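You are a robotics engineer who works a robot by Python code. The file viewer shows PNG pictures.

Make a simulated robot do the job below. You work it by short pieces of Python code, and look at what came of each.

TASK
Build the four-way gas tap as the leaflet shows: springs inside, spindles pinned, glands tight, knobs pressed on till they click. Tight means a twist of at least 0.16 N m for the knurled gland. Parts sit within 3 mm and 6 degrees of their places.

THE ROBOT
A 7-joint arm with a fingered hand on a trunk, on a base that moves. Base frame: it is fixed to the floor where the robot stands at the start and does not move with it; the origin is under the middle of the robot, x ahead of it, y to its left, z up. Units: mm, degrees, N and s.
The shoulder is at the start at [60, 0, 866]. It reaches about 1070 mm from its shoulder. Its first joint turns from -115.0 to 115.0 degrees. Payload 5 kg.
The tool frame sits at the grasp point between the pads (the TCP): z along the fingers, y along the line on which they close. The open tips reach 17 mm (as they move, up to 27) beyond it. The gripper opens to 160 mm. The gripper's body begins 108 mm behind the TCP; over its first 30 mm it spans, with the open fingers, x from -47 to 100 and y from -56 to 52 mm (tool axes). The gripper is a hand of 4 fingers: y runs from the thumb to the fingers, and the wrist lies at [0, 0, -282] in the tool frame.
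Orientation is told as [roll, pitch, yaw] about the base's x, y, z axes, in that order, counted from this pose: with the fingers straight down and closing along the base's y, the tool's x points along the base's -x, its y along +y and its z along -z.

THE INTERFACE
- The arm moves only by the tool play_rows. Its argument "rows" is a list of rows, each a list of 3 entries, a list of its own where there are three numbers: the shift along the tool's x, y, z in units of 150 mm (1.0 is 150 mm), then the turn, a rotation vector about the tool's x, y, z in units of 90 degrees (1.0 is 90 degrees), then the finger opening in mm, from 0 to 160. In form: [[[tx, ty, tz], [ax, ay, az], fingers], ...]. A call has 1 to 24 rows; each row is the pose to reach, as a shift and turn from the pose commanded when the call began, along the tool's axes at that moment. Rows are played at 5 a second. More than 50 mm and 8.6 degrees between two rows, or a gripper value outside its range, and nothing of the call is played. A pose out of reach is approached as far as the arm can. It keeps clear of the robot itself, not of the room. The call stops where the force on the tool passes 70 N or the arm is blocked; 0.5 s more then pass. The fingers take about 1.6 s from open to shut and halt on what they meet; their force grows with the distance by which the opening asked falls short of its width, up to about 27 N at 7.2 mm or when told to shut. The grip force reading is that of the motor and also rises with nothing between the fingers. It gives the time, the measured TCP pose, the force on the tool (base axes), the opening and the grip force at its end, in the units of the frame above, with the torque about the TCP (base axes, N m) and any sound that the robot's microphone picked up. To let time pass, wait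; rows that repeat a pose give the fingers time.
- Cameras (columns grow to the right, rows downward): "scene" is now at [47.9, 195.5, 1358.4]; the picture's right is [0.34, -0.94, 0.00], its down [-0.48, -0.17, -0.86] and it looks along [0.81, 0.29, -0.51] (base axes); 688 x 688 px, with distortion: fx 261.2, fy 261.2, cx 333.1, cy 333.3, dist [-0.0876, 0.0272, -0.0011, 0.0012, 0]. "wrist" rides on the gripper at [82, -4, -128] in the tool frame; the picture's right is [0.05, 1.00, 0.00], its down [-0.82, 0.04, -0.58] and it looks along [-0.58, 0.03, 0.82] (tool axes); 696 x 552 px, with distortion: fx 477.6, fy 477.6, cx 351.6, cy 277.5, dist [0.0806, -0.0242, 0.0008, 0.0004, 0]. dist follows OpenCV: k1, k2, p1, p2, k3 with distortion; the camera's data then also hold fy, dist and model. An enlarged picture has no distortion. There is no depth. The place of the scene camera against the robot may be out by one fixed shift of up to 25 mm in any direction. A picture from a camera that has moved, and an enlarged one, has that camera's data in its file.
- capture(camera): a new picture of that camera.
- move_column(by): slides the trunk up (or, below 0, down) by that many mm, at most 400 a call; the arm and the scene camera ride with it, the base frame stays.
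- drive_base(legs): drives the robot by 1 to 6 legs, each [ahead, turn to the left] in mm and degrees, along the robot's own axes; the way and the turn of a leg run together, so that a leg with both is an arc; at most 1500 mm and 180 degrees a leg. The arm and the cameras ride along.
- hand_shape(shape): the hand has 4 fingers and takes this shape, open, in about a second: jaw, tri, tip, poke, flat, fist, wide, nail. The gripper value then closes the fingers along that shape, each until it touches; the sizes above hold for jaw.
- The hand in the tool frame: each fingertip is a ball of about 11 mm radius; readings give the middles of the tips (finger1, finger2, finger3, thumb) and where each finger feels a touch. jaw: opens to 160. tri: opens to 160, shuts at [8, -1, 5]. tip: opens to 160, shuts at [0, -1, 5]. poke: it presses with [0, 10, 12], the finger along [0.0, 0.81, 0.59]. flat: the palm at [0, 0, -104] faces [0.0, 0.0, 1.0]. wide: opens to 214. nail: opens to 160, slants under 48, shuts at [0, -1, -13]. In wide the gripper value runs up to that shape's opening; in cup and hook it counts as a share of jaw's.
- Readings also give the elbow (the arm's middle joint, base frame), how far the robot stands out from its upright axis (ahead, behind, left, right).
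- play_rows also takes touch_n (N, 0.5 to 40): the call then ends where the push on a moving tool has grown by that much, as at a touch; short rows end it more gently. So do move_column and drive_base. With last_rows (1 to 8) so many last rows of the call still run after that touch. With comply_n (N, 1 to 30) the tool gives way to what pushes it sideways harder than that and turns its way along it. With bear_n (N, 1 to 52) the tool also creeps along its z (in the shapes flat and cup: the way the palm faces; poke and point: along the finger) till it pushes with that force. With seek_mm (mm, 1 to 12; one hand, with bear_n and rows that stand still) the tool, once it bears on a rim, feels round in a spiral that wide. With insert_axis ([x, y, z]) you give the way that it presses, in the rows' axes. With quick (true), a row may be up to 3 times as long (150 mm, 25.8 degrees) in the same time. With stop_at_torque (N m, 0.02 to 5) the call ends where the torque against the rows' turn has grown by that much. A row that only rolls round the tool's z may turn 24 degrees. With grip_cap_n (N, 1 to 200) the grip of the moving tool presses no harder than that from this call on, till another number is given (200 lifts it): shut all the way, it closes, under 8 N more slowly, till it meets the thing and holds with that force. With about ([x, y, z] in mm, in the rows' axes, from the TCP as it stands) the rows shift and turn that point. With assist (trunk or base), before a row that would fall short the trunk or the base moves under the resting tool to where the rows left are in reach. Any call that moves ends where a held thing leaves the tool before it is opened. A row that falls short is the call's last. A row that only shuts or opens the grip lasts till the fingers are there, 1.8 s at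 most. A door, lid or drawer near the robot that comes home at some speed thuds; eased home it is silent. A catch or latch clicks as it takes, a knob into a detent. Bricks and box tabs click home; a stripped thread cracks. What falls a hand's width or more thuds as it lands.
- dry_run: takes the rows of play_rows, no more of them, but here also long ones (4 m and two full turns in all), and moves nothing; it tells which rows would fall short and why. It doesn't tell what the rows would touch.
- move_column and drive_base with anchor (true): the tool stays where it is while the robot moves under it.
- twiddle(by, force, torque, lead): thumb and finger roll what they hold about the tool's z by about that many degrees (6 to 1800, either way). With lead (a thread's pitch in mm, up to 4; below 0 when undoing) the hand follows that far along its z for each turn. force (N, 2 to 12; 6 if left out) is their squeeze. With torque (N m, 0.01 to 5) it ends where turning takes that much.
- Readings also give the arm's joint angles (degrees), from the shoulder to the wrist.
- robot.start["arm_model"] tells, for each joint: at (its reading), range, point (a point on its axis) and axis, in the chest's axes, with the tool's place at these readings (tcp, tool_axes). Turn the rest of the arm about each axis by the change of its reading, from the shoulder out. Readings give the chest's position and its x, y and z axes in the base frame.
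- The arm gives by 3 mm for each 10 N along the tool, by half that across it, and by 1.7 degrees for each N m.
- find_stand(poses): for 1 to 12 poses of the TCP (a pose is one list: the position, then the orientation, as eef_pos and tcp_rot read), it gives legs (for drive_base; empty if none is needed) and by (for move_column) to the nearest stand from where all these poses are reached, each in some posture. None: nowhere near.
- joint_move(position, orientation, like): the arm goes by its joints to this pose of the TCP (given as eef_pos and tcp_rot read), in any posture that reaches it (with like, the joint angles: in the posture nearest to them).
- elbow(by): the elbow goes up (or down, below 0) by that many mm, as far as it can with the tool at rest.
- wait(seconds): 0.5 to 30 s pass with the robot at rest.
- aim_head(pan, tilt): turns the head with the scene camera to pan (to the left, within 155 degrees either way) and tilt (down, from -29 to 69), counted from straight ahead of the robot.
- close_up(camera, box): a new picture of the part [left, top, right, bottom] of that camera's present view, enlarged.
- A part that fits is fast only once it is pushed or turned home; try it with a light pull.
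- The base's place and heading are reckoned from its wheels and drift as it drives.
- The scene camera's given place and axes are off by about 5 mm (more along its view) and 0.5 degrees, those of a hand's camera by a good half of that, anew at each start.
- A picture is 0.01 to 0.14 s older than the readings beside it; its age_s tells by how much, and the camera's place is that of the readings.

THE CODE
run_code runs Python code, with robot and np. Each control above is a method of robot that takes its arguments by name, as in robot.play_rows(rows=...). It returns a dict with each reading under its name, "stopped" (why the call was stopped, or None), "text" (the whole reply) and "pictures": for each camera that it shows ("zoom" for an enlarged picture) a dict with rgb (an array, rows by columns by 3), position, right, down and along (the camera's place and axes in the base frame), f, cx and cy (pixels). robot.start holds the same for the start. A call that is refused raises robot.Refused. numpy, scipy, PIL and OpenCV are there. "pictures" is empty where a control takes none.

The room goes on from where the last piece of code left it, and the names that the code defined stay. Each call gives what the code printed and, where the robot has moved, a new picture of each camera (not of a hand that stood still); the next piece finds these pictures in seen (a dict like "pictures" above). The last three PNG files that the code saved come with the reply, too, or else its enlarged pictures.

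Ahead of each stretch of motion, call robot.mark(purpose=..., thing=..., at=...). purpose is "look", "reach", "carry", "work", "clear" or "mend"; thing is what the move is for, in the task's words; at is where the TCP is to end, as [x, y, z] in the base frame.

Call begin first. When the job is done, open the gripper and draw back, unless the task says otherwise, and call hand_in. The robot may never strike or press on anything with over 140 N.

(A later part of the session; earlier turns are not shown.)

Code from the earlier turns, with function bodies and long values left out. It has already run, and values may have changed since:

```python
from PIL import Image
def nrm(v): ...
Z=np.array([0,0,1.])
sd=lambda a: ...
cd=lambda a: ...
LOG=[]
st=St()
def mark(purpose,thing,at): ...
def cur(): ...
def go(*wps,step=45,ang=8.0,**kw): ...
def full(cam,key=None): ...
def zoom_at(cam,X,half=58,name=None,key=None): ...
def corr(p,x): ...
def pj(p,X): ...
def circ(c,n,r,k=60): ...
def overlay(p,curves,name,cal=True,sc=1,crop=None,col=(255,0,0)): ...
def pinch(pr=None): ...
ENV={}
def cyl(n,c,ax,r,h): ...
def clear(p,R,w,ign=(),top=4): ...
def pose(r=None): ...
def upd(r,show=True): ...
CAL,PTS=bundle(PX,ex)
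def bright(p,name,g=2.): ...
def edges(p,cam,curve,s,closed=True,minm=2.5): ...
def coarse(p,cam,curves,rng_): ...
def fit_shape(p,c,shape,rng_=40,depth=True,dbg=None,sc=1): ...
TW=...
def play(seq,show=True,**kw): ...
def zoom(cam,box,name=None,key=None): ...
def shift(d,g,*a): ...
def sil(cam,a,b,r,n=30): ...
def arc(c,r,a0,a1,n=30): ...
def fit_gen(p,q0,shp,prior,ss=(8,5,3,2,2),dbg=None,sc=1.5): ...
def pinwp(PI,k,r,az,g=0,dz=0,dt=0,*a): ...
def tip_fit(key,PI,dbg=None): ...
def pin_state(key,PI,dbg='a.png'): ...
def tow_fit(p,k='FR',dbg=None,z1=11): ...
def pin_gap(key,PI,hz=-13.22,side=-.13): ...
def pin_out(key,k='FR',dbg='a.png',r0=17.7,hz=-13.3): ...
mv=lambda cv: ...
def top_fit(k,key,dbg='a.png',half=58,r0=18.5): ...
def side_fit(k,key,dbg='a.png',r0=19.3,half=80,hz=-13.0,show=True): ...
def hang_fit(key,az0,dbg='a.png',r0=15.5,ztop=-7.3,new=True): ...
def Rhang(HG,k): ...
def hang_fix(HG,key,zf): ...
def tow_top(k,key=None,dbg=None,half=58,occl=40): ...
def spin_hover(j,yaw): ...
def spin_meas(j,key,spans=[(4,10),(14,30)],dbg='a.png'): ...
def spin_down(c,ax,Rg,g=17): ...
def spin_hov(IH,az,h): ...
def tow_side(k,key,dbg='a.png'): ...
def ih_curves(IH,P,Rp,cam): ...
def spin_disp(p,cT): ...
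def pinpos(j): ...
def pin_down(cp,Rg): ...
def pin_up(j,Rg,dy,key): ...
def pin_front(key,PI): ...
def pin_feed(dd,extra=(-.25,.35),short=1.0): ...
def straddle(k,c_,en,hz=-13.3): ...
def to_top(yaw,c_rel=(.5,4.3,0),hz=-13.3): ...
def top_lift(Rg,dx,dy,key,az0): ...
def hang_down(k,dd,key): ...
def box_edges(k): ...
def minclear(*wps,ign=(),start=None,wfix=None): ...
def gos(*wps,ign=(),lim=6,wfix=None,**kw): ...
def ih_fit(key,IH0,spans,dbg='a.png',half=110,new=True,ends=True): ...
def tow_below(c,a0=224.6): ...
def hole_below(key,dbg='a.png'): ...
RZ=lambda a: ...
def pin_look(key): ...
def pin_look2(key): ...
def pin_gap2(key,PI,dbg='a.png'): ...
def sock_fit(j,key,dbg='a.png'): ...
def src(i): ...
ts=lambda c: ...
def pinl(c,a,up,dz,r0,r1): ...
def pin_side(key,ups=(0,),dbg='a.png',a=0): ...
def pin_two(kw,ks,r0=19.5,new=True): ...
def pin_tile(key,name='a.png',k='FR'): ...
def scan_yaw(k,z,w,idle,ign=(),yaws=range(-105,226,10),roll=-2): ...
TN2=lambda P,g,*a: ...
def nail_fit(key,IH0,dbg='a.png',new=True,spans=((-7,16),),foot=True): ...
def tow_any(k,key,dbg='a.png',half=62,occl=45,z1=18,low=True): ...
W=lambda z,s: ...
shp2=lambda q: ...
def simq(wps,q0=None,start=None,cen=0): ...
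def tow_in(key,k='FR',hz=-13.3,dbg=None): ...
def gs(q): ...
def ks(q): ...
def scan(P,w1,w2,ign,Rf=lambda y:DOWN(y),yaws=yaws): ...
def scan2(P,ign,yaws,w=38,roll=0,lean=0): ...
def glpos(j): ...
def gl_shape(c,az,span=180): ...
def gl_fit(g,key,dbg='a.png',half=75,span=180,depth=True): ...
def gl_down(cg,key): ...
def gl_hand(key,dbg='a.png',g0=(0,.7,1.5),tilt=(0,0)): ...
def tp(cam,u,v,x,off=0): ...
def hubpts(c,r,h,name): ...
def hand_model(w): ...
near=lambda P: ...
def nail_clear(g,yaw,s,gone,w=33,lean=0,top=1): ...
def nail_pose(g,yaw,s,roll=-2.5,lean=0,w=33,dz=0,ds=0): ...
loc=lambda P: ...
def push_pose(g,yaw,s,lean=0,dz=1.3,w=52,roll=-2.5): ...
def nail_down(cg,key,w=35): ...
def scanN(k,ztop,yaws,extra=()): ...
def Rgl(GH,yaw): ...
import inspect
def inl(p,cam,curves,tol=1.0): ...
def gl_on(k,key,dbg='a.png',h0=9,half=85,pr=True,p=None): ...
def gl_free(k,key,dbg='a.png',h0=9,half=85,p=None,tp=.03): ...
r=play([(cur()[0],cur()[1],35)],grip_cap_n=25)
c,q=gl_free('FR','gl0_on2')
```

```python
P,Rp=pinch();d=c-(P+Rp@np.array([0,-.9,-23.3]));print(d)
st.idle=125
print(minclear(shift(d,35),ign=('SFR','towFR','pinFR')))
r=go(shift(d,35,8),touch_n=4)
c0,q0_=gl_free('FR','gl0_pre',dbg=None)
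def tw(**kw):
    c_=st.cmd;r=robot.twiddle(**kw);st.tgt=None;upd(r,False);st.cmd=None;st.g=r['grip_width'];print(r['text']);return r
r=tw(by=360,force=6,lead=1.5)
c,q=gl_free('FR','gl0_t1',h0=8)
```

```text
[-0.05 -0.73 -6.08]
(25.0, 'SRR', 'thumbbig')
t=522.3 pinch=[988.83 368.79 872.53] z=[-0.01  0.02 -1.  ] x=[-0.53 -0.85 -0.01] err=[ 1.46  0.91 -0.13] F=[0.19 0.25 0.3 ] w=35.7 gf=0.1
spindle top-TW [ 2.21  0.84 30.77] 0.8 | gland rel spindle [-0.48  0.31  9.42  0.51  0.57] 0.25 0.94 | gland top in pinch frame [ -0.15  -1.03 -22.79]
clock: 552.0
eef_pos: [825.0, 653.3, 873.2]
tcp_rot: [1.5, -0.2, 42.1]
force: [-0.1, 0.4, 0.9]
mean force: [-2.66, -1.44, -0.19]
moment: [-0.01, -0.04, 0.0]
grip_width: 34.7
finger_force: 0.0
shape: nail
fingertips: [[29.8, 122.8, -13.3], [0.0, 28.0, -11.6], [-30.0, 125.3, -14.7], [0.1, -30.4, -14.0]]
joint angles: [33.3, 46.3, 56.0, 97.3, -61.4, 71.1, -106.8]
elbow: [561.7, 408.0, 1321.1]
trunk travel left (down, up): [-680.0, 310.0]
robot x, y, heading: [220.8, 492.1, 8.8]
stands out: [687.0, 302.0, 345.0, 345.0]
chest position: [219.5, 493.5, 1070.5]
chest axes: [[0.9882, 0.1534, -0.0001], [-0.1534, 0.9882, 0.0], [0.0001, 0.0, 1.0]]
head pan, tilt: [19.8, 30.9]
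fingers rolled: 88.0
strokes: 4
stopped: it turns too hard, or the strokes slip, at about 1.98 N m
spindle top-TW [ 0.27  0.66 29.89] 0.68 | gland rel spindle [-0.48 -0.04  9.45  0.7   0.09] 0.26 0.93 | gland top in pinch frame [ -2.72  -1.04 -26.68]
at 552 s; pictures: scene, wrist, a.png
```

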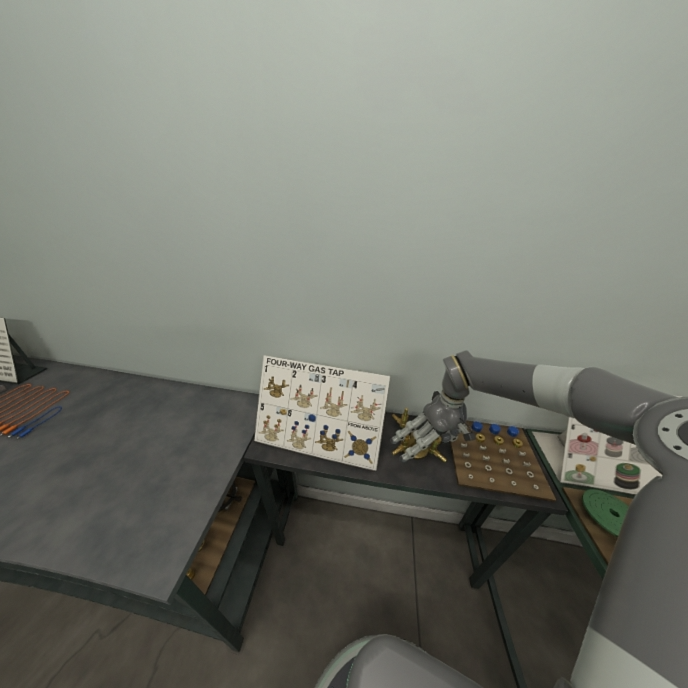

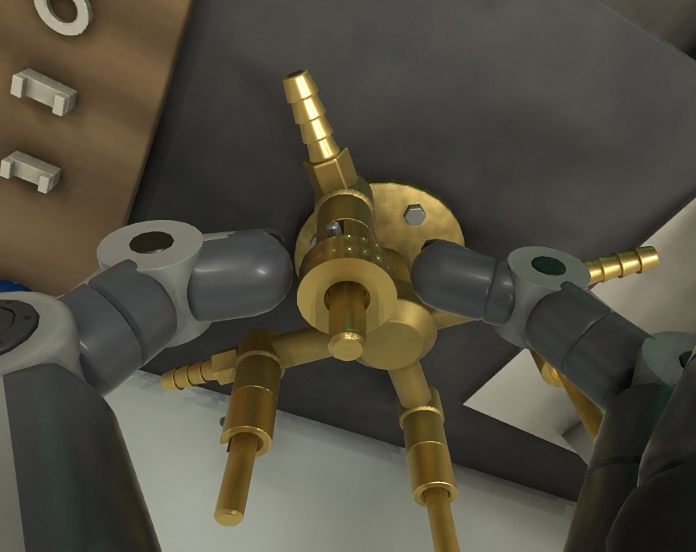

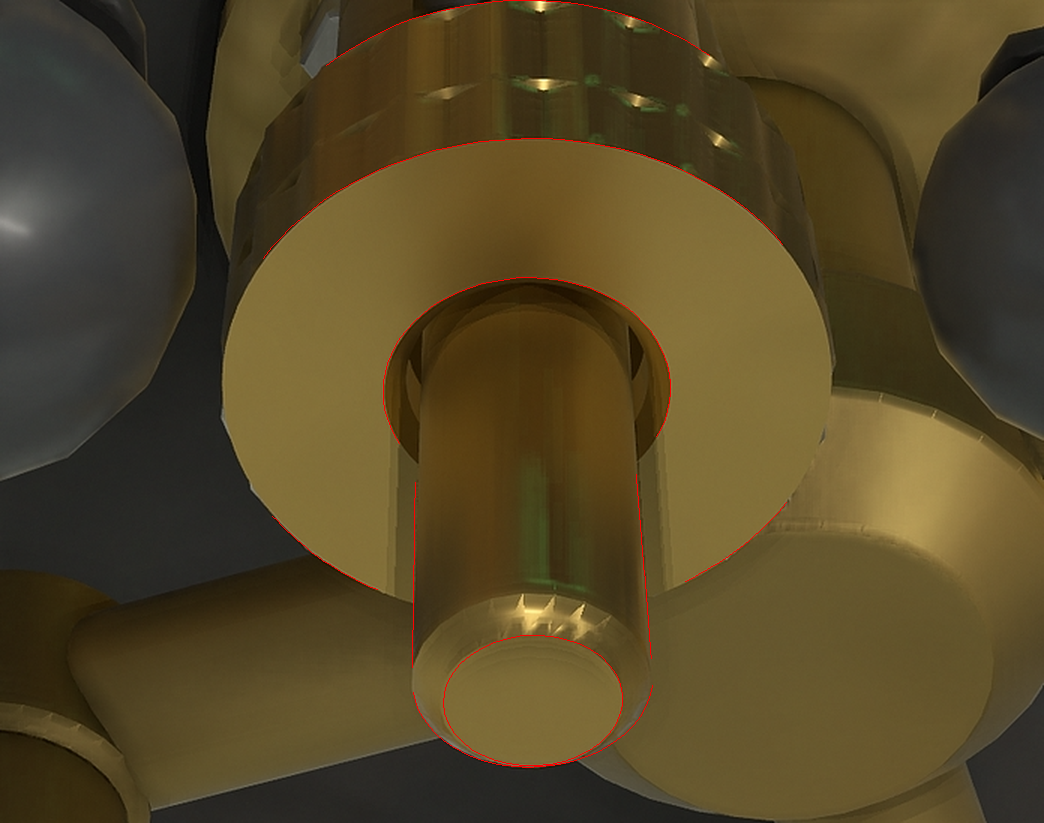

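```python
print(pinch()[0]-TW['FR'],np.degrees(np.arctan2(pose()[1][1,0],pose()[1][0,0]))%360)
for idle in(95,125):
    st.idle=idle;print(idle,clear(*pose(),30,('SFR','towFR','pinFR'),4))
z=zoom('scene',[375,395,465,485],'a.png')
p=full('scene');overlay(p,[circ(TW[k]+Z*29.5,Z,5) for k in TW]+[np.array([[924,533,780],[1072,523,1044.]])],'b.png',sc=4,crop=(240,340,480,490))
z=zoom('wrist',[500,280,696,435],None);bright(z,'c.png',2)
print({k:ENV[k][1:] for k in ENV if k not in('gl1','gl2','gl3')}.keys())
```

```text
[ -3.13   0.68 -16.83] 204.36191902854594
95 [(-9.6, 'towFL', 'f3in'), (-8.6, 'SFL', 'f3in'), (-7.8, 'pinFL', 'f3in'), (11.1, 'towbFL', 'f3in')]
125 [(1.0, 'SFL', 'f3'), (17.5, 'towFL', 'f3'), (23.1, 'pinFL', 'f3'), (28.9, 'towbFR', 'thumb')]
dict_keys(['wall', 'table', 'green', 'leg', 'leaflet', 'mop', 'towFL', 'towbFL', 'nozFL', 'nutFL', 'armFL', 'towFR', 'towbFR', 'nozFR', 'nutFR', 'armFR', 'towRL', 'towbRL', 'nozRL', 'nutRL', 'armRL', 'towRR', 'towbRR', 'nozRR', 'nutRR', 'armRR', 'hub', 'foot', 'board', 'sock0', 'cup0', 'crA0', 'crB0', 'knob0', 'sock1', 'cup1', 'crA1', 'crB1', 'knob1', 'sock2', 'cup2', 'crA2', 'crB2', 'knob2', 'sock3', 'cup3', 'crA3', 'crB3', 'knob3', 'floor', 'greenboard', 'discG', 'discP', 'greenrest', 'SRL', 'pinRL', 'SRR', 'pinRR', 'SFL', 'pinFL', 'SFR', 'pinFR', 'gusset'])
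at 552 s; pictures: a.png, b.png, c.png
```

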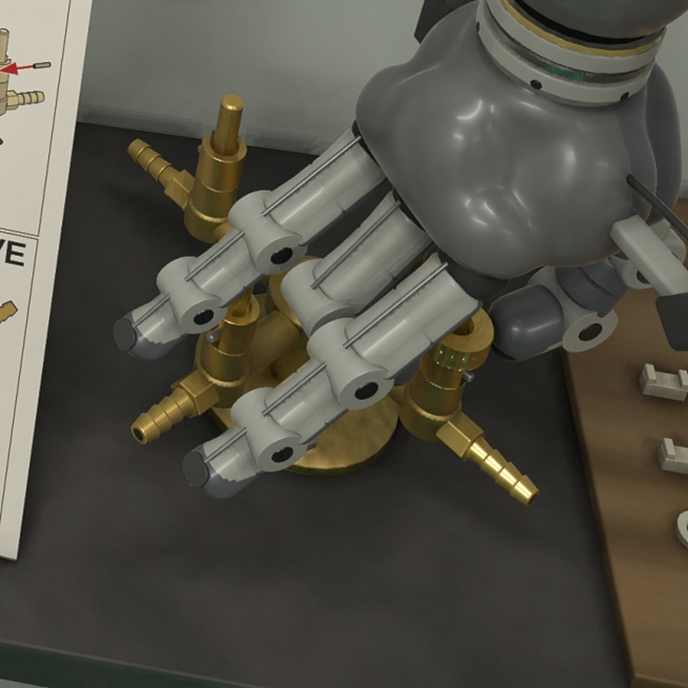

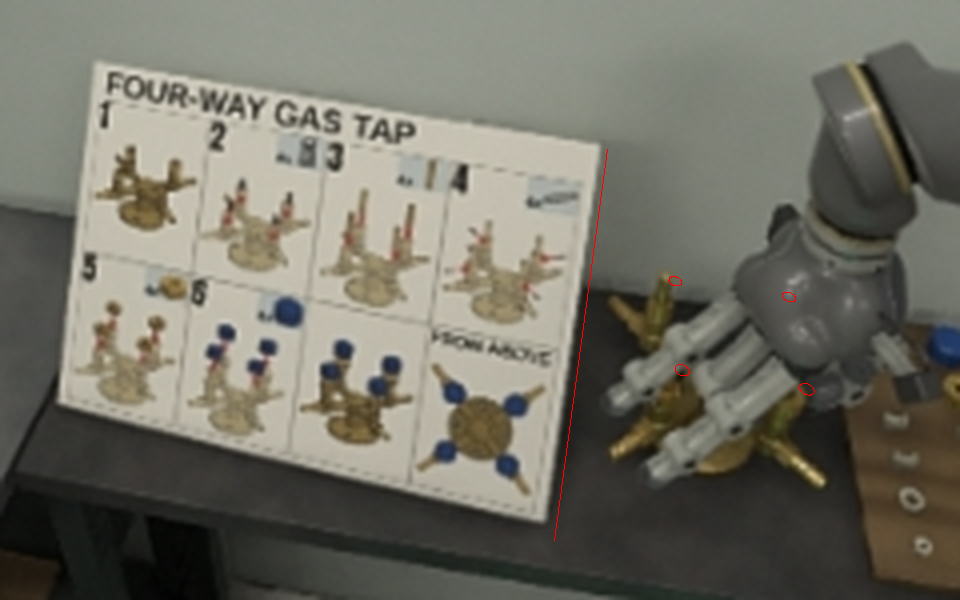

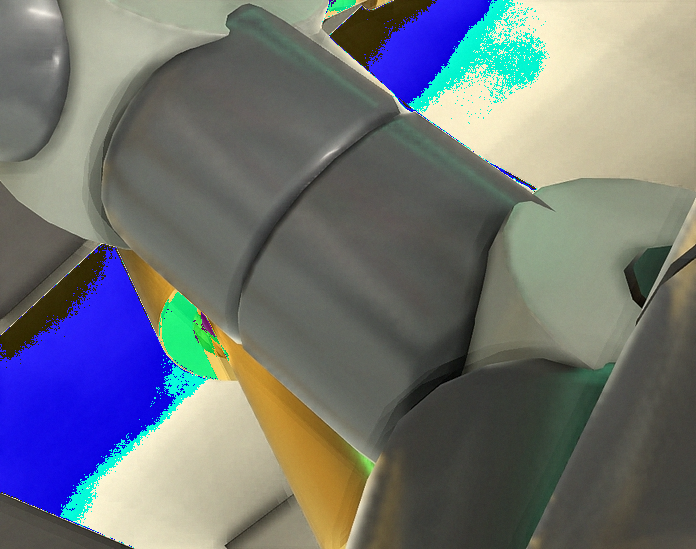

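```python
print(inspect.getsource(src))
def bright(p,name,g=2.): Image.fromarray(np.clip(p['rgb']*float(g),0,255).astype(np.uint8)).save(name)
n=max(i for i in range(400) if src(i));print(n)
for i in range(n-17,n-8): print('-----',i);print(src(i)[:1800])
```

```text
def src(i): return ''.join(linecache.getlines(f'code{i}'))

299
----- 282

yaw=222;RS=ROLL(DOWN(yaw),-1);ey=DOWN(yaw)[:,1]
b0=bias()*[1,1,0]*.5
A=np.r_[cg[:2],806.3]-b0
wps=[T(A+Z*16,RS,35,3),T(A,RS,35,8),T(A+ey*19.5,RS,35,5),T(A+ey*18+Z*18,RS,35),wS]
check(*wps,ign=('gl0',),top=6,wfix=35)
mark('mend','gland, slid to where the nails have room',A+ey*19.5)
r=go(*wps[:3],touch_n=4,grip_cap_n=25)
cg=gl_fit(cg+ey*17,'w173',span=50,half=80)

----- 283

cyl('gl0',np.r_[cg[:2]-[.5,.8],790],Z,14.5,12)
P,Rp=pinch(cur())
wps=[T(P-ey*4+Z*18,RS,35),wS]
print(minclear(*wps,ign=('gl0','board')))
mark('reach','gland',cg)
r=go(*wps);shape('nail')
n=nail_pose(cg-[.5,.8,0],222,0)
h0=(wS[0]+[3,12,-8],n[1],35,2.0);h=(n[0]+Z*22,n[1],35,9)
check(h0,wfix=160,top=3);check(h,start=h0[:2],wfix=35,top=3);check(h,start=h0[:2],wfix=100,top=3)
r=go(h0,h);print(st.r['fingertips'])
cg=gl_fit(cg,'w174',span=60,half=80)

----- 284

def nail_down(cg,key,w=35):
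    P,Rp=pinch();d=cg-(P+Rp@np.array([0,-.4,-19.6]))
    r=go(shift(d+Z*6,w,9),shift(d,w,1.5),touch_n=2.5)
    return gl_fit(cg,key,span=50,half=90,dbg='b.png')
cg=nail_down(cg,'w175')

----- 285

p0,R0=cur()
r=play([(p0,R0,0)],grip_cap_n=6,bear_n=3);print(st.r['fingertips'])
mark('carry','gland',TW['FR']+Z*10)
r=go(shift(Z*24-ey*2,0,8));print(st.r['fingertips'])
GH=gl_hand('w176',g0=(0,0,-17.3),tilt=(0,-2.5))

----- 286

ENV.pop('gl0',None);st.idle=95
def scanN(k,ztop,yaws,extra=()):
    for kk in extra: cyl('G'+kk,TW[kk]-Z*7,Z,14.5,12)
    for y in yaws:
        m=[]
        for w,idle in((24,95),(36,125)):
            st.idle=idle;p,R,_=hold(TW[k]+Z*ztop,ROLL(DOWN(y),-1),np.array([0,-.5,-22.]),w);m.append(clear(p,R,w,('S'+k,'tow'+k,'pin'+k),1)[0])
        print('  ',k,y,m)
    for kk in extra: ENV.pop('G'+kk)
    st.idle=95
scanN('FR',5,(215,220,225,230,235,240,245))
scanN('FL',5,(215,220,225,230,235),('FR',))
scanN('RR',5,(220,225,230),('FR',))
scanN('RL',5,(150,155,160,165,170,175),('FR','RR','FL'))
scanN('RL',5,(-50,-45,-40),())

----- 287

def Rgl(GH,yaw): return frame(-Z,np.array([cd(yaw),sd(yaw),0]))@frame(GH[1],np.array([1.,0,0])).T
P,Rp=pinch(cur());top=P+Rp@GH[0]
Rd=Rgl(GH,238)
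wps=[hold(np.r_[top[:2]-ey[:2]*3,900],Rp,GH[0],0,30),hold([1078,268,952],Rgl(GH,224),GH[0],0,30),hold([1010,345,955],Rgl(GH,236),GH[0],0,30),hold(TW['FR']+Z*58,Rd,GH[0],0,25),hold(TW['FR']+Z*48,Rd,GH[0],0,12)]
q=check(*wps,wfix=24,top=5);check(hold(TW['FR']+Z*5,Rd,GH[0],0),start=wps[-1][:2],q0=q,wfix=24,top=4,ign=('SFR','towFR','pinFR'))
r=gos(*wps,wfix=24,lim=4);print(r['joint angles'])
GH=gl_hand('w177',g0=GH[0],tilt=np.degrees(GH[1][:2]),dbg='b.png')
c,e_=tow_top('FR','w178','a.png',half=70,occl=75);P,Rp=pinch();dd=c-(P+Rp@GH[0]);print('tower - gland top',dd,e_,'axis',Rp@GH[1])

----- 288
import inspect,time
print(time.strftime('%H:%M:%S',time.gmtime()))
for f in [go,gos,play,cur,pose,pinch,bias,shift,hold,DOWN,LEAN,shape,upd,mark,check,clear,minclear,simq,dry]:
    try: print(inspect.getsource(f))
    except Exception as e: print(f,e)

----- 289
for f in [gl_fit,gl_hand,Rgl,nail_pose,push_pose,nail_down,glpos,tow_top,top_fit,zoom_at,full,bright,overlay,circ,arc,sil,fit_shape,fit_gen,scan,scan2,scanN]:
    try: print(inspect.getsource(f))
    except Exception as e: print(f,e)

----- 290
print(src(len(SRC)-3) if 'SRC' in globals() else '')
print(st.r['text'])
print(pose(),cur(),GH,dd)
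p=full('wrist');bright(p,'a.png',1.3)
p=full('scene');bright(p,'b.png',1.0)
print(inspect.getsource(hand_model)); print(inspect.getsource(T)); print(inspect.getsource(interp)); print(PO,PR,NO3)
at 552 s; pictures: none, as the robot has not moved
```

```python
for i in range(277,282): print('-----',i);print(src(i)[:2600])
z=zoom('scene',[445,410,535,500],'a.png')
print({k:np.round(ENV[k][1],1) for k in ENV if k[:2] in('gl','kn','cr','so','cu')})
```

```text
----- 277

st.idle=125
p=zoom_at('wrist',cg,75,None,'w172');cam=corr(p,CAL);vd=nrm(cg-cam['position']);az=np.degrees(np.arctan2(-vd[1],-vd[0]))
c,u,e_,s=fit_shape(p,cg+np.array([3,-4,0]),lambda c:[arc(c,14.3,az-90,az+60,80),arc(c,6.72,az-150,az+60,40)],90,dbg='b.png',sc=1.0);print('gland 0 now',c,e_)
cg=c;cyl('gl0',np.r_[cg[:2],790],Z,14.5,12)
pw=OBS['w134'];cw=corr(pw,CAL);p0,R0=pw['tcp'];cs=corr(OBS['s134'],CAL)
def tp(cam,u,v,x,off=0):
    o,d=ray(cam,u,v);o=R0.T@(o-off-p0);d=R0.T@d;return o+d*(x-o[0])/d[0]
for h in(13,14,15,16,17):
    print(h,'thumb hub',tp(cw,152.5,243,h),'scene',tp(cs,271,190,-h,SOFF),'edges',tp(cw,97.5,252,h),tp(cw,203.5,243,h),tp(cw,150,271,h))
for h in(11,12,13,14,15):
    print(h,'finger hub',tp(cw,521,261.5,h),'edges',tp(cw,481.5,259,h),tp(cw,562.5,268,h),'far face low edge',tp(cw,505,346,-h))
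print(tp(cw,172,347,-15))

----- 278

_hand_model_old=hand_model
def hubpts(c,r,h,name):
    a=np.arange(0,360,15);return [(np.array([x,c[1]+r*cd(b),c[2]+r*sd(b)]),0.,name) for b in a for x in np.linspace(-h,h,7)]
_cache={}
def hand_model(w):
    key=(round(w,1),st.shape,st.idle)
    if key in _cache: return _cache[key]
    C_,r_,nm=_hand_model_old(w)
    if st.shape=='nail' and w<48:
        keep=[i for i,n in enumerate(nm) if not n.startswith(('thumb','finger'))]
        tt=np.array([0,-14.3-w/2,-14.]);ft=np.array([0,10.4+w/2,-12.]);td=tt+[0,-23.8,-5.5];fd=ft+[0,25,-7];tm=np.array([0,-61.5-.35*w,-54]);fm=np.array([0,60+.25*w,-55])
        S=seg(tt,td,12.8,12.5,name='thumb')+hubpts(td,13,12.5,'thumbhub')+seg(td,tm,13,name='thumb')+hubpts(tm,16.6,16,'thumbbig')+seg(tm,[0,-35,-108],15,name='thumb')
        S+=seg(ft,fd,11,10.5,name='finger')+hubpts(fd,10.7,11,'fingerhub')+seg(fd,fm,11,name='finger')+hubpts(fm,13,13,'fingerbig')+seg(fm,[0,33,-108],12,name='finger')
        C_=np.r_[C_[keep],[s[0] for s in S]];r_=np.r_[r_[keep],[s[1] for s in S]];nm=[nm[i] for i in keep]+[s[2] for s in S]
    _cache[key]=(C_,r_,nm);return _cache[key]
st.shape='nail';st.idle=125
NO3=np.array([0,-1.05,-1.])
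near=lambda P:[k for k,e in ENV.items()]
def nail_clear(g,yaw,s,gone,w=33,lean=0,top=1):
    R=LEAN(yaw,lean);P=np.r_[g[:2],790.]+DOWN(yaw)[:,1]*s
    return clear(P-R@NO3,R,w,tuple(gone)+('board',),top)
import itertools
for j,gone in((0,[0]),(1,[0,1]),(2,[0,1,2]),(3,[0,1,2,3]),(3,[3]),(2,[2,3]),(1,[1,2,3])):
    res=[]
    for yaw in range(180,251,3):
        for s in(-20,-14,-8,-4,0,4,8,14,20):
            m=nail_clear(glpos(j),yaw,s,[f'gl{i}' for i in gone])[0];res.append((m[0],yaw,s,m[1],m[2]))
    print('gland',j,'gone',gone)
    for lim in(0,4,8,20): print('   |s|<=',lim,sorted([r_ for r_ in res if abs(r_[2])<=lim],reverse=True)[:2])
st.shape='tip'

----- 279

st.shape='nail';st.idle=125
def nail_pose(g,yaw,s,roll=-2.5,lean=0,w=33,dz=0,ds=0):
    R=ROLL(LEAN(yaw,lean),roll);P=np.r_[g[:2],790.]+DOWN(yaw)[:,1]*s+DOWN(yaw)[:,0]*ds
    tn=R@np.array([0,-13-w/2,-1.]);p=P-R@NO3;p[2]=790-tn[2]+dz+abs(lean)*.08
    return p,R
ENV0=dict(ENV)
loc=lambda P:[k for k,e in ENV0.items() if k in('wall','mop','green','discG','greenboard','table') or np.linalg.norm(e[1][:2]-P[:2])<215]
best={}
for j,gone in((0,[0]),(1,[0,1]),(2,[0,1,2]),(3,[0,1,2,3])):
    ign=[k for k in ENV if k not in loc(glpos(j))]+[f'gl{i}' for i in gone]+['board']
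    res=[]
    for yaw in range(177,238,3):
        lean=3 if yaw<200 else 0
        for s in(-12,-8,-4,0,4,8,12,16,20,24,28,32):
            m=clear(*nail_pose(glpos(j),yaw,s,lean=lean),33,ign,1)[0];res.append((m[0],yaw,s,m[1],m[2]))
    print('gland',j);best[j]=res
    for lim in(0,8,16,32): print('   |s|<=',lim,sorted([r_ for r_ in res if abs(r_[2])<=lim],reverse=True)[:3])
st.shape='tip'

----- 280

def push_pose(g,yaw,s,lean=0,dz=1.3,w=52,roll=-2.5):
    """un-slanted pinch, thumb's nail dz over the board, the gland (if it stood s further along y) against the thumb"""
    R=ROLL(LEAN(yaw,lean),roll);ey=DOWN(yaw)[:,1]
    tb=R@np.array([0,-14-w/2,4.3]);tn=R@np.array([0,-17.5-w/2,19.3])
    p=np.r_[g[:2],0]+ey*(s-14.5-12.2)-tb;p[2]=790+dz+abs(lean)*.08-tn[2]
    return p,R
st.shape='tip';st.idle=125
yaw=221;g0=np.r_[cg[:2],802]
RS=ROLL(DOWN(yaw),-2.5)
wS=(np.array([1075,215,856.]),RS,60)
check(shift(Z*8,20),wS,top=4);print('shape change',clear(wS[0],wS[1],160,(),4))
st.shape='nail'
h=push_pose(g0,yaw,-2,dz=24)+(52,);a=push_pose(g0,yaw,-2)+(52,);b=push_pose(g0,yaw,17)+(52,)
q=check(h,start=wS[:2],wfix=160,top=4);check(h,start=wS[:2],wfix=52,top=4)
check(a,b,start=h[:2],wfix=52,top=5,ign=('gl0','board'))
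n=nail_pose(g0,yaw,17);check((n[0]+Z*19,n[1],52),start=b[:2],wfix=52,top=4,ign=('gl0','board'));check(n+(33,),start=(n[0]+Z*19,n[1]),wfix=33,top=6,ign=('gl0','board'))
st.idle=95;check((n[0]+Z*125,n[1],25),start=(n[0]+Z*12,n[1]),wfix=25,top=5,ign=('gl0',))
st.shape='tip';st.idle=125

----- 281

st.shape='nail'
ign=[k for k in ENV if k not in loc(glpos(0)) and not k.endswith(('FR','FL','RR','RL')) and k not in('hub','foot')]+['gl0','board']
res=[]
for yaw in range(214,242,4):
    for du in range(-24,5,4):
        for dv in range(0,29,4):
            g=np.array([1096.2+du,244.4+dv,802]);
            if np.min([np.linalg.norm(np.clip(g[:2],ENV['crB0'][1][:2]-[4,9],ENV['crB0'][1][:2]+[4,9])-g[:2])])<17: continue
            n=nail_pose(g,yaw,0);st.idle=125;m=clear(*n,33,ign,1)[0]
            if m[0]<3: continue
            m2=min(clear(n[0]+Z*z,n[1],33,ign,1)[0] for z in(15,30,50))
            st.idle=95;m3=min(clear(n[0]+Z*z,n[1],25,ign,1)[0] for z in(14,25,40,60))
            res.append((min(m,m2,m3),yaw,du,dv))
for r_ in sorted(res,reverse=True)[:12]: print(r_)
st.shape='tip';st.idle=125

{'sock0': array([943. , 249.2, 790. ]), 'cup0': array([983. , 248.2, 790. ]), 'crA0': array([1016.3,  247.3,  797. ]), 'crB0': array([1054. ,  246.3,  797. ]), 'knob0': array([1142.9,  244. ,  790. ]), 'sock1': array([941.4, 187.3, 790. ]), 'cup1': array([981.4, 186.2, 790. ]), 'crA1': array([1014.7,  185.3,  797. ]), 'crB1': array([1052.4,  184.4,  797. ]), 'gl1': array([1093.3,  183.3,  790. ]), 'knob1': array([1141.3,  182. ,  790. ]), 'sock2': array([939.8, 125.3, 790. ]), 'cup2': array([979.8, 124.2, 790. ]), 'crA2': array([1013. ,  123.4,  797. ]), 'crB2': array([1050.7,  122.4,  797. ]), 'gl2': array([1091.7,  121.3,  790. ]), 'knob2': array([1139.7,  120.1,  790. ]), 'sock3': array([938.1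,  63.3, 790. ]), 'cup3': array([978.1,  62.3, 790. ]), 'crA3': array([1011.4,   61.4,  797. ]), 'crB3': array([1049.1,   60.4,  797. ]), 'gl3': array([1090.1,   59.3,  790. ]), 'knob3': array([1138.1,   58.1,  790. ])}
at 552 s; pictures: a.png
```

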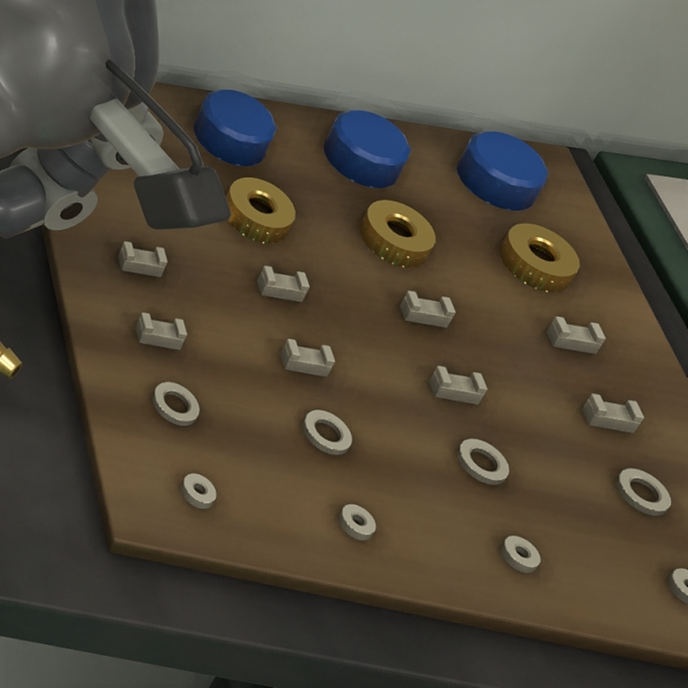

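```python
st.shape='nail'
cyl('GFR',TW['FR']-Z*2.6,Z,14.5,12)
def pick_clear(j,yaw,s,lean,gone,pr=False):
    g=glpos(j);ign=[f'gl{i}' for i in gone]+['board','floor','leg','leaflet','gusset']+[k for k in ENV if k[:3] in('soc','cup') or k.endswith('FL')]
    st.idle=125;out=[]
    out.append(min(clear(*push_pose(g,yaw,-2,lean,dz=dz),52,ign,1)[0] for dz in(1.3,12,25)))
    out.append(min(clear(*push_pose(g,yaw,ss,lean),52,ign,1)[0] for ss in(s/2,s)))
    n=nail_pose(g,yaw,s,lean=lean);out.append(min(clear(n[0]+Z*z,n[1],35,ign,1)[0] for z in(0,18)))
    st.idle=95;out.append(min(clear(n[0]+Z*z,n[1],25,[i for i in ign]+['table'],1)[0] for z in(0,8,25,50,90)))
    st.idle=125;return out
for j,gone in((1,[1]),(2,[1,2]),(3,[1,2,3])):
    res=[]
    for yaw in(174,177,180,183,186,189,192):
        for s in(22,26,30,34):
            for lean in(3,):
                o=pick_clear(j,yaw,s,lean,gone);res.append((min(o)[0],yaw,s,lean,o))
    print('gland',j)
    for r_ in sorted(res,reverse=True)[:4]: print('  ',r_)
```

```text
gland 1
   (1.7, 177, 22, 3, [(6.3, 'gl2', 'thumb'), (1.7, 'towbRR', 'f1'), (2.3, 'gl2', 'thumb'), (4.9, 'nozRR', 'f3')])
   (-2.2, 177, 26, 3, [(6.3, 'gl2', 'thumb'), (-2.2, 'towbRR', 'f1'), (4.9, 'nozRR', 'f3'), (3.6, 'nozRR', 'f3')])
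   (-3.6, 174, 22, 3, [(6.4, 'gl2', 'thumb'), (-3.6, 'nutRR', 'f1'), (2.5, 'gl2', 'thumbhub'), (4.6, 'nutRR', 'f1')])
   (-4.6, 180, 30, 3, [(5.9, 'nozRR', 'f3'), (-4.5, 'nozRR', 'f3'), (-4.1, 'nozRR', 'f3'), (-4.6, 'nozRR', 'f3')])
gland 2
   (1.4, 192, 34, 3, [(7.6, 'gl3', 'thumb'), (9.7, 'table', 'thumbnail'), (2.7, 'crA0', 'f1'), (1.4, 'crB0', 'f1in')])
   (1.1, 192, 30, 3, [(7.6, 'gl3', 'thumb'), (8.9, 'crB1', 'fingertip'), (1.3, 'crA0', 'f1'), (1.1, 'crB0', 'f1in')])
   (-0.2, 192, 26, 3, [(7.6, 'gl3', 'thumb'), (8.8, 'crB1', 'fingertip'), (-0.2, 'crA0', 'f1'), (-0.2, 'crA0', 'f1')])
   (-0.4, 192, 22, 3, [(7.6, 'gl3', 'thumb'), (9.4, 'crB1', 'fingertip'), (-0.4, 'crA0', 'f1'), (-0.4, 'crA0', 'f1')])
gland 3
   (1.4, 192, 34, 3, [(9.7, 'table', 'thumbnail'), (9.7, 'table', 'thumbnail'), (2.7, 'crA1', 'f1'), (1.4, 'crB1', 'f1in')])
   (1.1, 192, 30, 3, [(9.7, 'table', 'thumbnail'), (8.9, 'crB2', 'fingertip'), (1.3, 'crA1', 'f1'), (1.1, 'crB1', 'f1in')])
   (-0.2, 192, 26, 3, [(9.7, 'table', 'thumbnail'), (8.8, 'crB2', 'fingertip'), (-0.2, 'crA1', 'f1'), (-0.2, 'crA1', 'f1')])
   (-0.4, 192, 22, 3, [(9.7, 'table', 'thumbnail'), (9.4, 'crB2', 'fingertip'), (-0.4, 'crA1', 'f1'), (-0.4, 'crA1', 'f1')])
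at 552 s; pictures: none, as the robot has not moved
```

```python
last=None
for l in LOG:
    if 'fingertips' in l and l.get('shape') in('tip','nail'):
        f=l['fingertips'];row=(round(l['grip_width']),round(l['finger_force']),round(f[0][1]/4)*4,round(f[2][1]/4)*4)
        if row!=last and (l['finger_force']>1): print(round(l['clock'],1),l['shape'],l['grip_width'],l['finger_force'],f[0],f[2],l.get('touch'))
        last=row
```

```text
1, -5.9, 7.7]]
38.5 tip 0.0 4.1 [29.7, 123.3, -13.4] [-30.3, 122.6, -14.6] None
62.7 nail 2.4 5.4 [30.5, 124.9, -14.8] [-29.8, 124.7, -14.9] [None, [0.2, 6.2, -4.1], None, [-0.2, -10.4, -5.8]]
63.9 nail 0.8 4.9 [30.1, 100.5, 1.4] [-29.9, 101.2, 1.5] [None, [-0.1, 0.7, -2.7], None, [-0.2, -7.2, -5.2]]
77.8 nail 0.7 5.5 [30.1, 100.5, 1.4] [-29.9, 101.2, 1.5] [None, [0.8, 2.4, -4.2], None, [0.2, -5.3, -3.7]]
79.9 nail 0.7 5.2 [30.1, 100.5, 1.4] [-29.9, 101.2, 1.5] [None, [0.5, 1.9, -4.1], None, [-0.5, -6.1, -4.4]]
83.3 nail 0.0 5.7 [30.1, 100.5, 1.4] [-30.1, 99.4, 1.9] [None, [-0.4, 2.1, -4.7], None, [-0.4, -5.9, -3.6]]
84.4 nail 0.0 5.2 [30.1, 100.5, 1.4] [-30.1, 99.4, 1.9] [None, [-0.5, 2.2, -3.1], None, [0.2, -6.3, -3.2]]
86.7 nail 0.5 2.3 [30.4, 112.7, -4.4] [-29.7, 111.7, -5.2] [None, [0.0, 1.0, -5.4], None, [-0.2, -6.1, -4.4]]
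87.9 nail 0.2 2.2 [30.4, 114.9, -6.9] [-29.8, 115.1, -7.7] [None, [-5.1, 3.0, -6.4], None, [-3.5, -7.3, -4.4]]
100.5 tip 5.0 3.2 [29.7, 114.6, -5.6] [-30.1, 117.7, -9.5] [None, [0.1, 4.6, 4.9], None, [0.2, -6.3, 6.8]]
101.6 tip 4.5 2.9 [30.3, 110.5, -5.1] [-30.3, 110.6, -5.2] [None, [-0.1, 4.7, 5.6], None, [-0.2, -4.3, 5.7]]
107.7 tip 4.5 3.6 [30.3, 110.5, -5.1] [-30.3, 110.6, -5.2] [None, [0.4, 5.9, 6.7], None, [0.5, -5.4, 6.1]]
115.6 tip 4.1 3.6 [29.8, 114.2, -5.8] [-29.7, 114.4, -5.4] [None, [-0.2, 4.3, 6.2], None, [-0.5, -9.4, 9.3]]
116.9 tip 3.8 3.4 [29.3, 111.0, -3.4] [-29.7, 110.8, -4.7] [None, [0.2, 4.3, 6.0], None, [0.5, -5.0, 5.2]]
122.8 tip 3.8 2.5 [29.3, 111.0, -3.4] [-29.7, 110.8, -4.7] [None, [0.3, 5.1, 7.9], None, [-0.5, -4.8, 4.6]]
137.0 tip 7.5 3.3 [30.4, 116.0, -7.9] [-30.0, 113.4, -6.5] [None, [-0.8, 3.7, 5.9], None, [-1.4, -7.8, 5.2]]
138.2 tip 7.4 2.8 [29.5, 111.2, -3.8] [-30.0, 110.7, -4.8] [None, [-0.4, 3.0, 6.0], None, [0.5, -6.7, 3.5]]
144.7 tip 7.5 2.5 [29.5, 111.2, -3.8] [-29.7, 110.6, -3.4] [None, [0.8, 4.1, 8.1], None, [-0.2, -6.5, 5.2]]
157.3 tip 6.5 4.2 [30.5, 112.0, -5.1] [-30.0, 113.7, -5.3] [None, [0.7, 4.9, 6.0], None, [-0.5, -5.0, 4.9]]
161.1 tip 6.5 4.3 [30.2, 106.8, -1.6] [-29.6, 106.0, -1.5] [None, [-0.1, 4.1, 6.0], None, [0.4, -4.7, 5.8]]
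164.6 tip 6.5 4.3 [29.6, 105.1, -0.7] [-30.1, 105.3, -1.2] [None, [-0.1, 4.6, 7.0], None, [-0.6, -4.6, 4.4]]
174.6 tip 0.2 6.2 [30.3, 98.0, 4.0] [-29.9, 103.6, 1.1] [None, [0.1, 0.5, 6.3], None, [-0.2, -1.9, 5.5]]
177.7 tip 0.2 6.3 [29.3, 95.5, 4.2] [-30.0, 97.1, 4.2] [None, [-0.1, 1.3, 5.9], None, [0.2, -3.2, 5.3]]
187.9 tip 0.1 4.6 [29.1, 107.1, -0.3] [-30.4, 103.9, -0.2] None
197.1 tip 25.6 11.7 [29.8, 98.7, 2.0] [-30.0, 103.0, 2.2] [None, [1.3, 15.0, 4.8], None, [-0.2, -13.1, 2.6]]
200.7 tip 23.7 15.4 [30.8, 94.3, 3.7] [-30.0, 101.4, 2.3] [None, [0.8, 13.2, 5.2], None, [0.2, -12.1, 3.7]]
204.9 tip 6.5 4.6 [29.9, 108.4, -3.7] [-30.0, 106.3, -1.3] [None, [0.2, 5.7, 6.2], None, [1.0, -5.5, 3.8]]
207.3 tip 6.6 5.3 [30.0, 100.5, 1.9] [-30.0, 100.6, 1.7] [None, [-0.2, 5.6, 5.8], None, [1.3, -5.0, 4.1]]
225.0 tip 4.9 4.6 [29.6, 103.2, 0.4] [-30.6, 103.8, 0.2] [None, [-0.5, 4.2, 5.7], None, [0.2, -6.2, 5.4]]
230.9 tip 3.6 5.1 [29.6, 103.2, 0.4] [-29.8, 101.6, 1.5] [None, [0.4, 4.5, 6.1], None, [-0.1, -5.1, 6.4]]
239.9 tip 0.1 6.1 [29.4, 105.6, 0.0] [-29.6, 101.7, 2.6] [None, [-0.4, 2.9, 5.6], None, [0.1, -0.3, 5.4]]
242.9 tip 0.1 5.9 [29.6, 94.2, 3.6] [-30.0, 94.6, 4.7] [None, [-1.0, 2.2, 4.7], None, [-0.8, -0.6, 5.3]]
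262.0 tip 22.0 19.8 [30.0, 107.5, -0.5] [-30.5, 93.8, 5.0] [None, [-0.2, 11.8, 5.7], None, [0.8, -11.2, 3.6]]
265.0 tip 21.8 10.8 [30.8, 123.1, -13.5] [-31.1, 123.9, -13.9] None
266.1 tip 5.6 4.9 [30.2, 124.2, -15.6] [-30.4, 121.0, -11.4] [None, [-0.3, 4.8, 5.3], None, [1.5, -4.7, 4.5]]
268.0 tip 5.7 4.7 [30.7, 100.5, 2.8] [-30.8, 111.1, -2.5] [None, [-0.3, 3.8, 6.7], None, [0.8, -5.5, 4.5]]
282.5 tip 4.0 4.6 [30.1, 105.3, -0.7] [-30.1, 105.3, -1.6] [None, [-0.4, 4.3, 7.2], None, [0.4, -6.5, 6.8]]
285.5 tip 3.7 4.1 [29.5, 102.8, 0.0] [-29.9, 103.3, 1.6] [None, [-0.2, 4.0, 7.3], None, [0.0, -5.7, 7.1]]
296.6 tip 15.4 4.6 [30.5, 117.4, -8.2] [-30.3, 117.5, -8.8] None
300.8 tip 0.7 6.1 [29.5, 103.1, 1.2] [-30.5, 98.3, 2.3] [None, [-0.2, 1.5, 5.0], None, [-1.0, -2.2, 5.2]]
303.9 tip 0.9 2.8 [29.8, 97.7, 3.5] [-30.5, 98.3, 2.3] [None, [-1.3, 1.7, 5.3], None, [-0.5, -2.4, 5.5]]
305.6 tip 1.5 3.4 [30.4, 110.5, -3.2] [-29.0, 109.1, -3.3] [None, [-0.5, 2.8, 5.0], None, [-0.9, -2.5, 5.2]]
307.3 tip 0.3 7.7 [31.0, 95.9, 4.3] [-29.8, 95.9, 3.9] [None, [-0.9, 1.7, 5.7], None, [-1.3, -2.2, 4.9]]
308.0 tip 0.6 3.3 [30.6, 96.8, 4.6] [-29.8, 98.1, 4.1] [None, [-0.8, 2.2, 5.1], None, [-0.8, -2.0, 5.3]]
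308.6 tip 0.7 3.9 [30.0, 106.1, -0.6] [-29.6, 106.2, -1.1] [None, [-1.1, 2.1, 5.0], None, [-1.1, -2.5, 5.7]]
310.4 tip 1.2 6.6 [30.2, 97.7, 3.7] [-29.4, 99.9, 2.0] [None, [-0.6, 2.1, 6.0], None, [-1.9, -3.1, 6.4]]
311.7 tip 1.2 8.0 [29.6, 96.9, 2.9] [-30.2, 96.0, 3.8] [None, [0.0, 2.7, 7.1], None, [-1.1, -4.4, 7.5]]
312.8 tip 1.4 3.5 [30.5, 104.7, 0.2] [-30.8, 104.2, 0.3] [None, [-0.8, 2.1, 6.2], None, [-2.5, -2.7, 4.8]]
313.7 tip 1.4 4.0 [31.2, 107.1, -2.9] [-29.9, 107.7, -1.8] [None, [-0.9, 0.8, 5.0], None, [-2.5, -2.5, 5.5]]
315.3 tip 1.3 8.0 [29.7, 96.8, 4.0] [-30.3, 95.7, 3.6] [None, [0.1, 3.7, 7.6], None, [-1.3, -4.8, 7.9]]
316.6 tip 0.3 3.3 [30.0, 109.5, -3.8] [-29.3, 109.6, -2.9] [None, [-2.7, 2.0, 6.4], None, [-2.3, -2.0, 4.6]]
319.8 tip 0.0 3.2 [30.2, 100.9, 2.0] [-30.2, 101.6, 1.4] [None, [-1.6, 1.0, 5.7], None, [-2.1, -2.4, 5.0]]
322.2 tip 0.0 2.4 [30.0, 109.9, -3.9] [-29.9, 110.8, -3.9] [None, [-1.7, 1.0, 5.5], None, [-2.0, -2.0, 7.2]]
326.7 tip 0.5 5.8 [30.2, 95.5, 4.0] [-30.1, 104.2, 1.2] [None, [0.4, 1.7, 5.1], None, [-0.4, -3.7, 3.8]]
333.3 tip 0.6 6.2 [30.2, 95.5, 4.0] [-30.1, 104.2, 1.2] [None, [0.7, 1.6, 5.9], None, [0.0, -2.8, 5.5]]
348.7 tip 28.2 20.6 [29.5, 94.7, 5.2] [-30.1, 95.0, 4.2] [None, [0.5, 14.7, 3.6], None, [1.5, -14.0, -1.2]]
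357.0 tip 28.5 6.5 [29.5, 94.7, 5.2] [-30.1, 95.0, 4.2] [None, [1.5, 12.6, 3.5], None, [2.3, -14.9, -1.9]]
363.5 tip 26.4 6.4 [29.5, 94.7, 5.2] [-30.1, 95.0, 4.2] [None, [1.4, 12.6, 4.5], None, [2.8, -14.9, -4.6]]
367.3 tip 24.1 2.4 [30.4, 103.2, 0.7] [-30.3, 103.5, 0.6] [None, [0.4, 13.4, 4.9], None, [2.4, -16.4, -4.6]]
374.4 tip 25.6 6.4 [29.5, 94.3, 4.7] [-30.0, 93.9, 5.8] [None, [-0.7, 14.2, 5.9], None, [-0.3, -14.9, 4.9]]
378.8 tip 21.9 20.2 [29.5, 95.4, 4.3] [-30.1, 95.0, 3.2] [None, [0.1, 12.3, 5.8], None, [-0.3, -10.9, 4.8]]
385.6 tip 3.8 4.6 [29.8, 123.4, -14.3] [-30.0, 124.1, -15.6] [None, [1.4, 5.6, 7.2], None, [0.3, -5.2, 5.4]]
387.6 tip 3.6 5.3 [29.2, 105.7, 1.1] [-29.4, 101.3, 2.0] [None, [0.6, 4.7, 6.7], None, [0.7, -5.2, 5.6]]
401.1 nail 25.6 2.6 [30.2, 120.3, -9.6] [-28.8, 124.4, -14.1] None
403.4 nail 4.4 5.1 [30.0, 124.5, -15.4] [-31.0, 120.9, -10.9] [None, [-0.5, 8.6, -3.9], None, [-0.3, -12.5, -3.9]]
404.9 nail 1.8 6.1 [30.5, 95.0, 4.1] [-29.9, 100.0, 1.7] [None, [-0.8, 3.1, -4.0], None, [-1.8, -4.8, -4.1]]
408.2 nail 1.8 5.8 [30.5, 95.0, 4.1] [-29.8, 93.9, 5.0] [None, [-2.5, 3.8, -4.1], None, [-1.9, -4.1, -4.3]]
411.5 nail 1.3 6.3 [30.5, 95.0, 4.1] [-29.8, 93.9, 5.0] [None, [0.3, 3.1, -4.4], None, [-0.5, -5.3, -3.9]]
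430.8 tip 0.0 5.9 [30.3, 96.5, 4.1] [-30.6, 103.1, 1.1] [None, [-0.1, 1.5, 4.6], None, [0.3, -2.0, 5.7]]
436.9 tip 0.0 5.9 [29.7, 94.5, 3.6] [-30.0, 94.0, 5.0] [None, [-0.5, 2.5, 5.1], None, [0.1, -1.9, 4.5]]
456.0 tip 26.5 8.3 [29.6, 103.9, 1.0] [-30.2, 94.5, 4.2] [None, [1.2, 14.6, 5.6], None, [1.8, -14.5, 3.7]]
460.3 tip 22.7 20.2 [30.0, 108.5, -0.8] [-29.8, 95.3, 5.4] [None, [1.0, 11.6, 4.9], None, [0.4, -10.0, 4.2]]
480.6 tip 22.1 19.7 [30.5, 93.8, 5.9] [-30.4, 94.0, 4.5] [None, [0.9, 11.2, 6.2], None, [0.3, -11.1, 2.9]]
499.7 tip 24.2 6.7 [29.5, 110.5, -4.9] [-29.7, 109.9, -3.7] [None, [0.0, 12.7, 7.0], None, [1.1, -18.1, 9.9]]
512.8 nail 24.7 6.2 [30.1, 97.6, 2.9] [-29.9, 104.2, 0.0] [[29.7, 98.4, 13.1], [-0.7, 12.4, -12.6], None, [0.6, -19.0, -10.4]]
514.1 nail 24.3 6.4 [30.3, 94.5, 3.3] [-30.2, 95.2, 4.5] [None, [0.9, 12.2, -11.2], None, [-0.5, -16.0, -13.8]]
at 552 s; pictures: none, as the robot has not moved
```

```python
import time
def nailscore(g,yaw,lean,ign):
    n=nail_pose(g,yaw,0,lean=lean);st.idle=125
    a=clear(*n,34,ign,1)[0]
    if a[0]<1.5: return a,None
    a=min(a,clear(n[0]+Z*18,n[1],35,ign,1)[0],clear(n[0]+Z*40,n[1],35,ign,1)[0])
    st.idle=95;b=min(clear(n[0]+Z*z,n[1],25,ign+['table'],1)[0] for z in(10,25,50,90));st.idle=125
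    return a,b
t0=time.time();BEST={}
for j,gone in((1,[1]),(2,[1,2]),(3,[1,2,3])):
    g0=glpos(j)
    ign=[f'gl{i}' for i in gone]+['board','floor','leg','leaflet','gusset']+[k for k in ENV if k.endswith(('FL','RL'))]+([k for k in ENV if k.endswith(('FR','RR'))]+['hub','foot'] if j>1 else ['mop','green','greenboard','discG','discP','greenrest'])
    res=[]
    for yaw in range(177,235,4):
        for du in(-12,-6,0,6):
            for dv in list(range(-16 if j==3 else 0,60,6)):
                g=g0+[du,dv,0]
                if min(ENV[k][0](g[None]-Z*5,*ENV[k][1:])[0] for k in ENV if k[:3] in('crB','kno'))<16.5: continue
                a,b=nailscore(g,yaw,3 if yaw<200 else 0,ign)
                if b is not None: res.append((round(min(a[0],b[0]),1),yaw,du,dv,a,b))
    BEST[j]=res;print('gland',j,len(res),round(time.time()-t0))
    for lim in(12,25,38,70): 
        for r_ in sorted([r_ for r_ in res if np.hypot(r_[2],r_[3])<=lim],reverse=True)[:2]: print('   ',lim,r_)
```

```text
gland 1 45 7
    25 (3.3, 177, 6, 24, (3.3, 'wall', 'box'), (3.3, 'wall', 'box'))
    25 (3.2, 201, 0, 18, (3.2, 'crB0', 'fingerhub'), (4.5, 'wall', 'box'))
    38 (3.3, 177, 6, 24, (3.3, 'wall', 'box'), (3.3, 'wall', 'box'))
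    38 (3.2, 201, 0, 18, (3.2, 'crB0', 'fingerhub'), (4.5, 'wall', 'box'))
    70 (3.3, 177, 6, 24, (3.3, 'wall', 'box'), (3.3, 'wall', 'box'))
    70 (3.2, 201, 0, 18, (3.2, 'crB0', 'fingerhub'), (4.5, 'wall', 'box'))
gland 2 107 14
    25 (-2.0, 193, 0, 24, (2.2, 'crA0', 'f1'), (-2.0, 'crB0', 'f1in'))
    25 (-3.3, 189, -6, 24, (4.1, 'gl3', 'thumbhub'), (-3.3, 'crB0', 'f1in'))
    38 (2.2, 189, -12, 36, (5.9, 'crB1', 'finger'), (2.2, 'crB0', 'f1in'))
    38 (2.1, 189, -12, 30, (3.0, 'crA0', 'f1'), (2.1, 'crB0', 'f1in'))
    70 (3.4, 189, -12, 54, (3.4, 'crB0', 'fingerhub'), (3.5, 'crB0', 'f1in'))
    70 (2.5, 193, -6, 54, (5.3, 'crB0', 'fingerhub'), (2.5, 'crB0', 'f1in'))
gland 3 120 23
    12 (2.7, 189, -6, 8, (2.7, 'crB1', 'f1'), (7.6, 'crB1', 'f1in'))
    12 (2.6, 189, -6, 2, (2.6, 'crB1', 'f1'), (3.2, 'crB2', 'f1in'))
    25 (2.7, 189, -6, 8, (2.7, 'crB1', 'f1'), (7.6, 'crB1', 'f1in'))
    25 (2.6, 189, -6, 2, (2.6, 'crB1', 'f1'), (3.2, 'crB2', 'f1in'))
    38 (2.7, 189, -6, 8, (2.7, 'crB1', 'f1'), (7.6, 'crB1', 'f1in'))
    38 (2.6, 189, -6, 2, (2.6, 'crB1', 'f1'), (3.2, 'crB2', 'f1in'))
    70 (2.7, 189, -6, 8, (2.7, 'crB1', 'f1'), (7.6, 'crB1', 'f1in'))
    70 (2.6, 189, -6, 2, (2.6, 'crB1', 'f1'), (3.2, 'crB2', 'f1in'))
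at 552 s; pictures: none, as the robot has not moved
```

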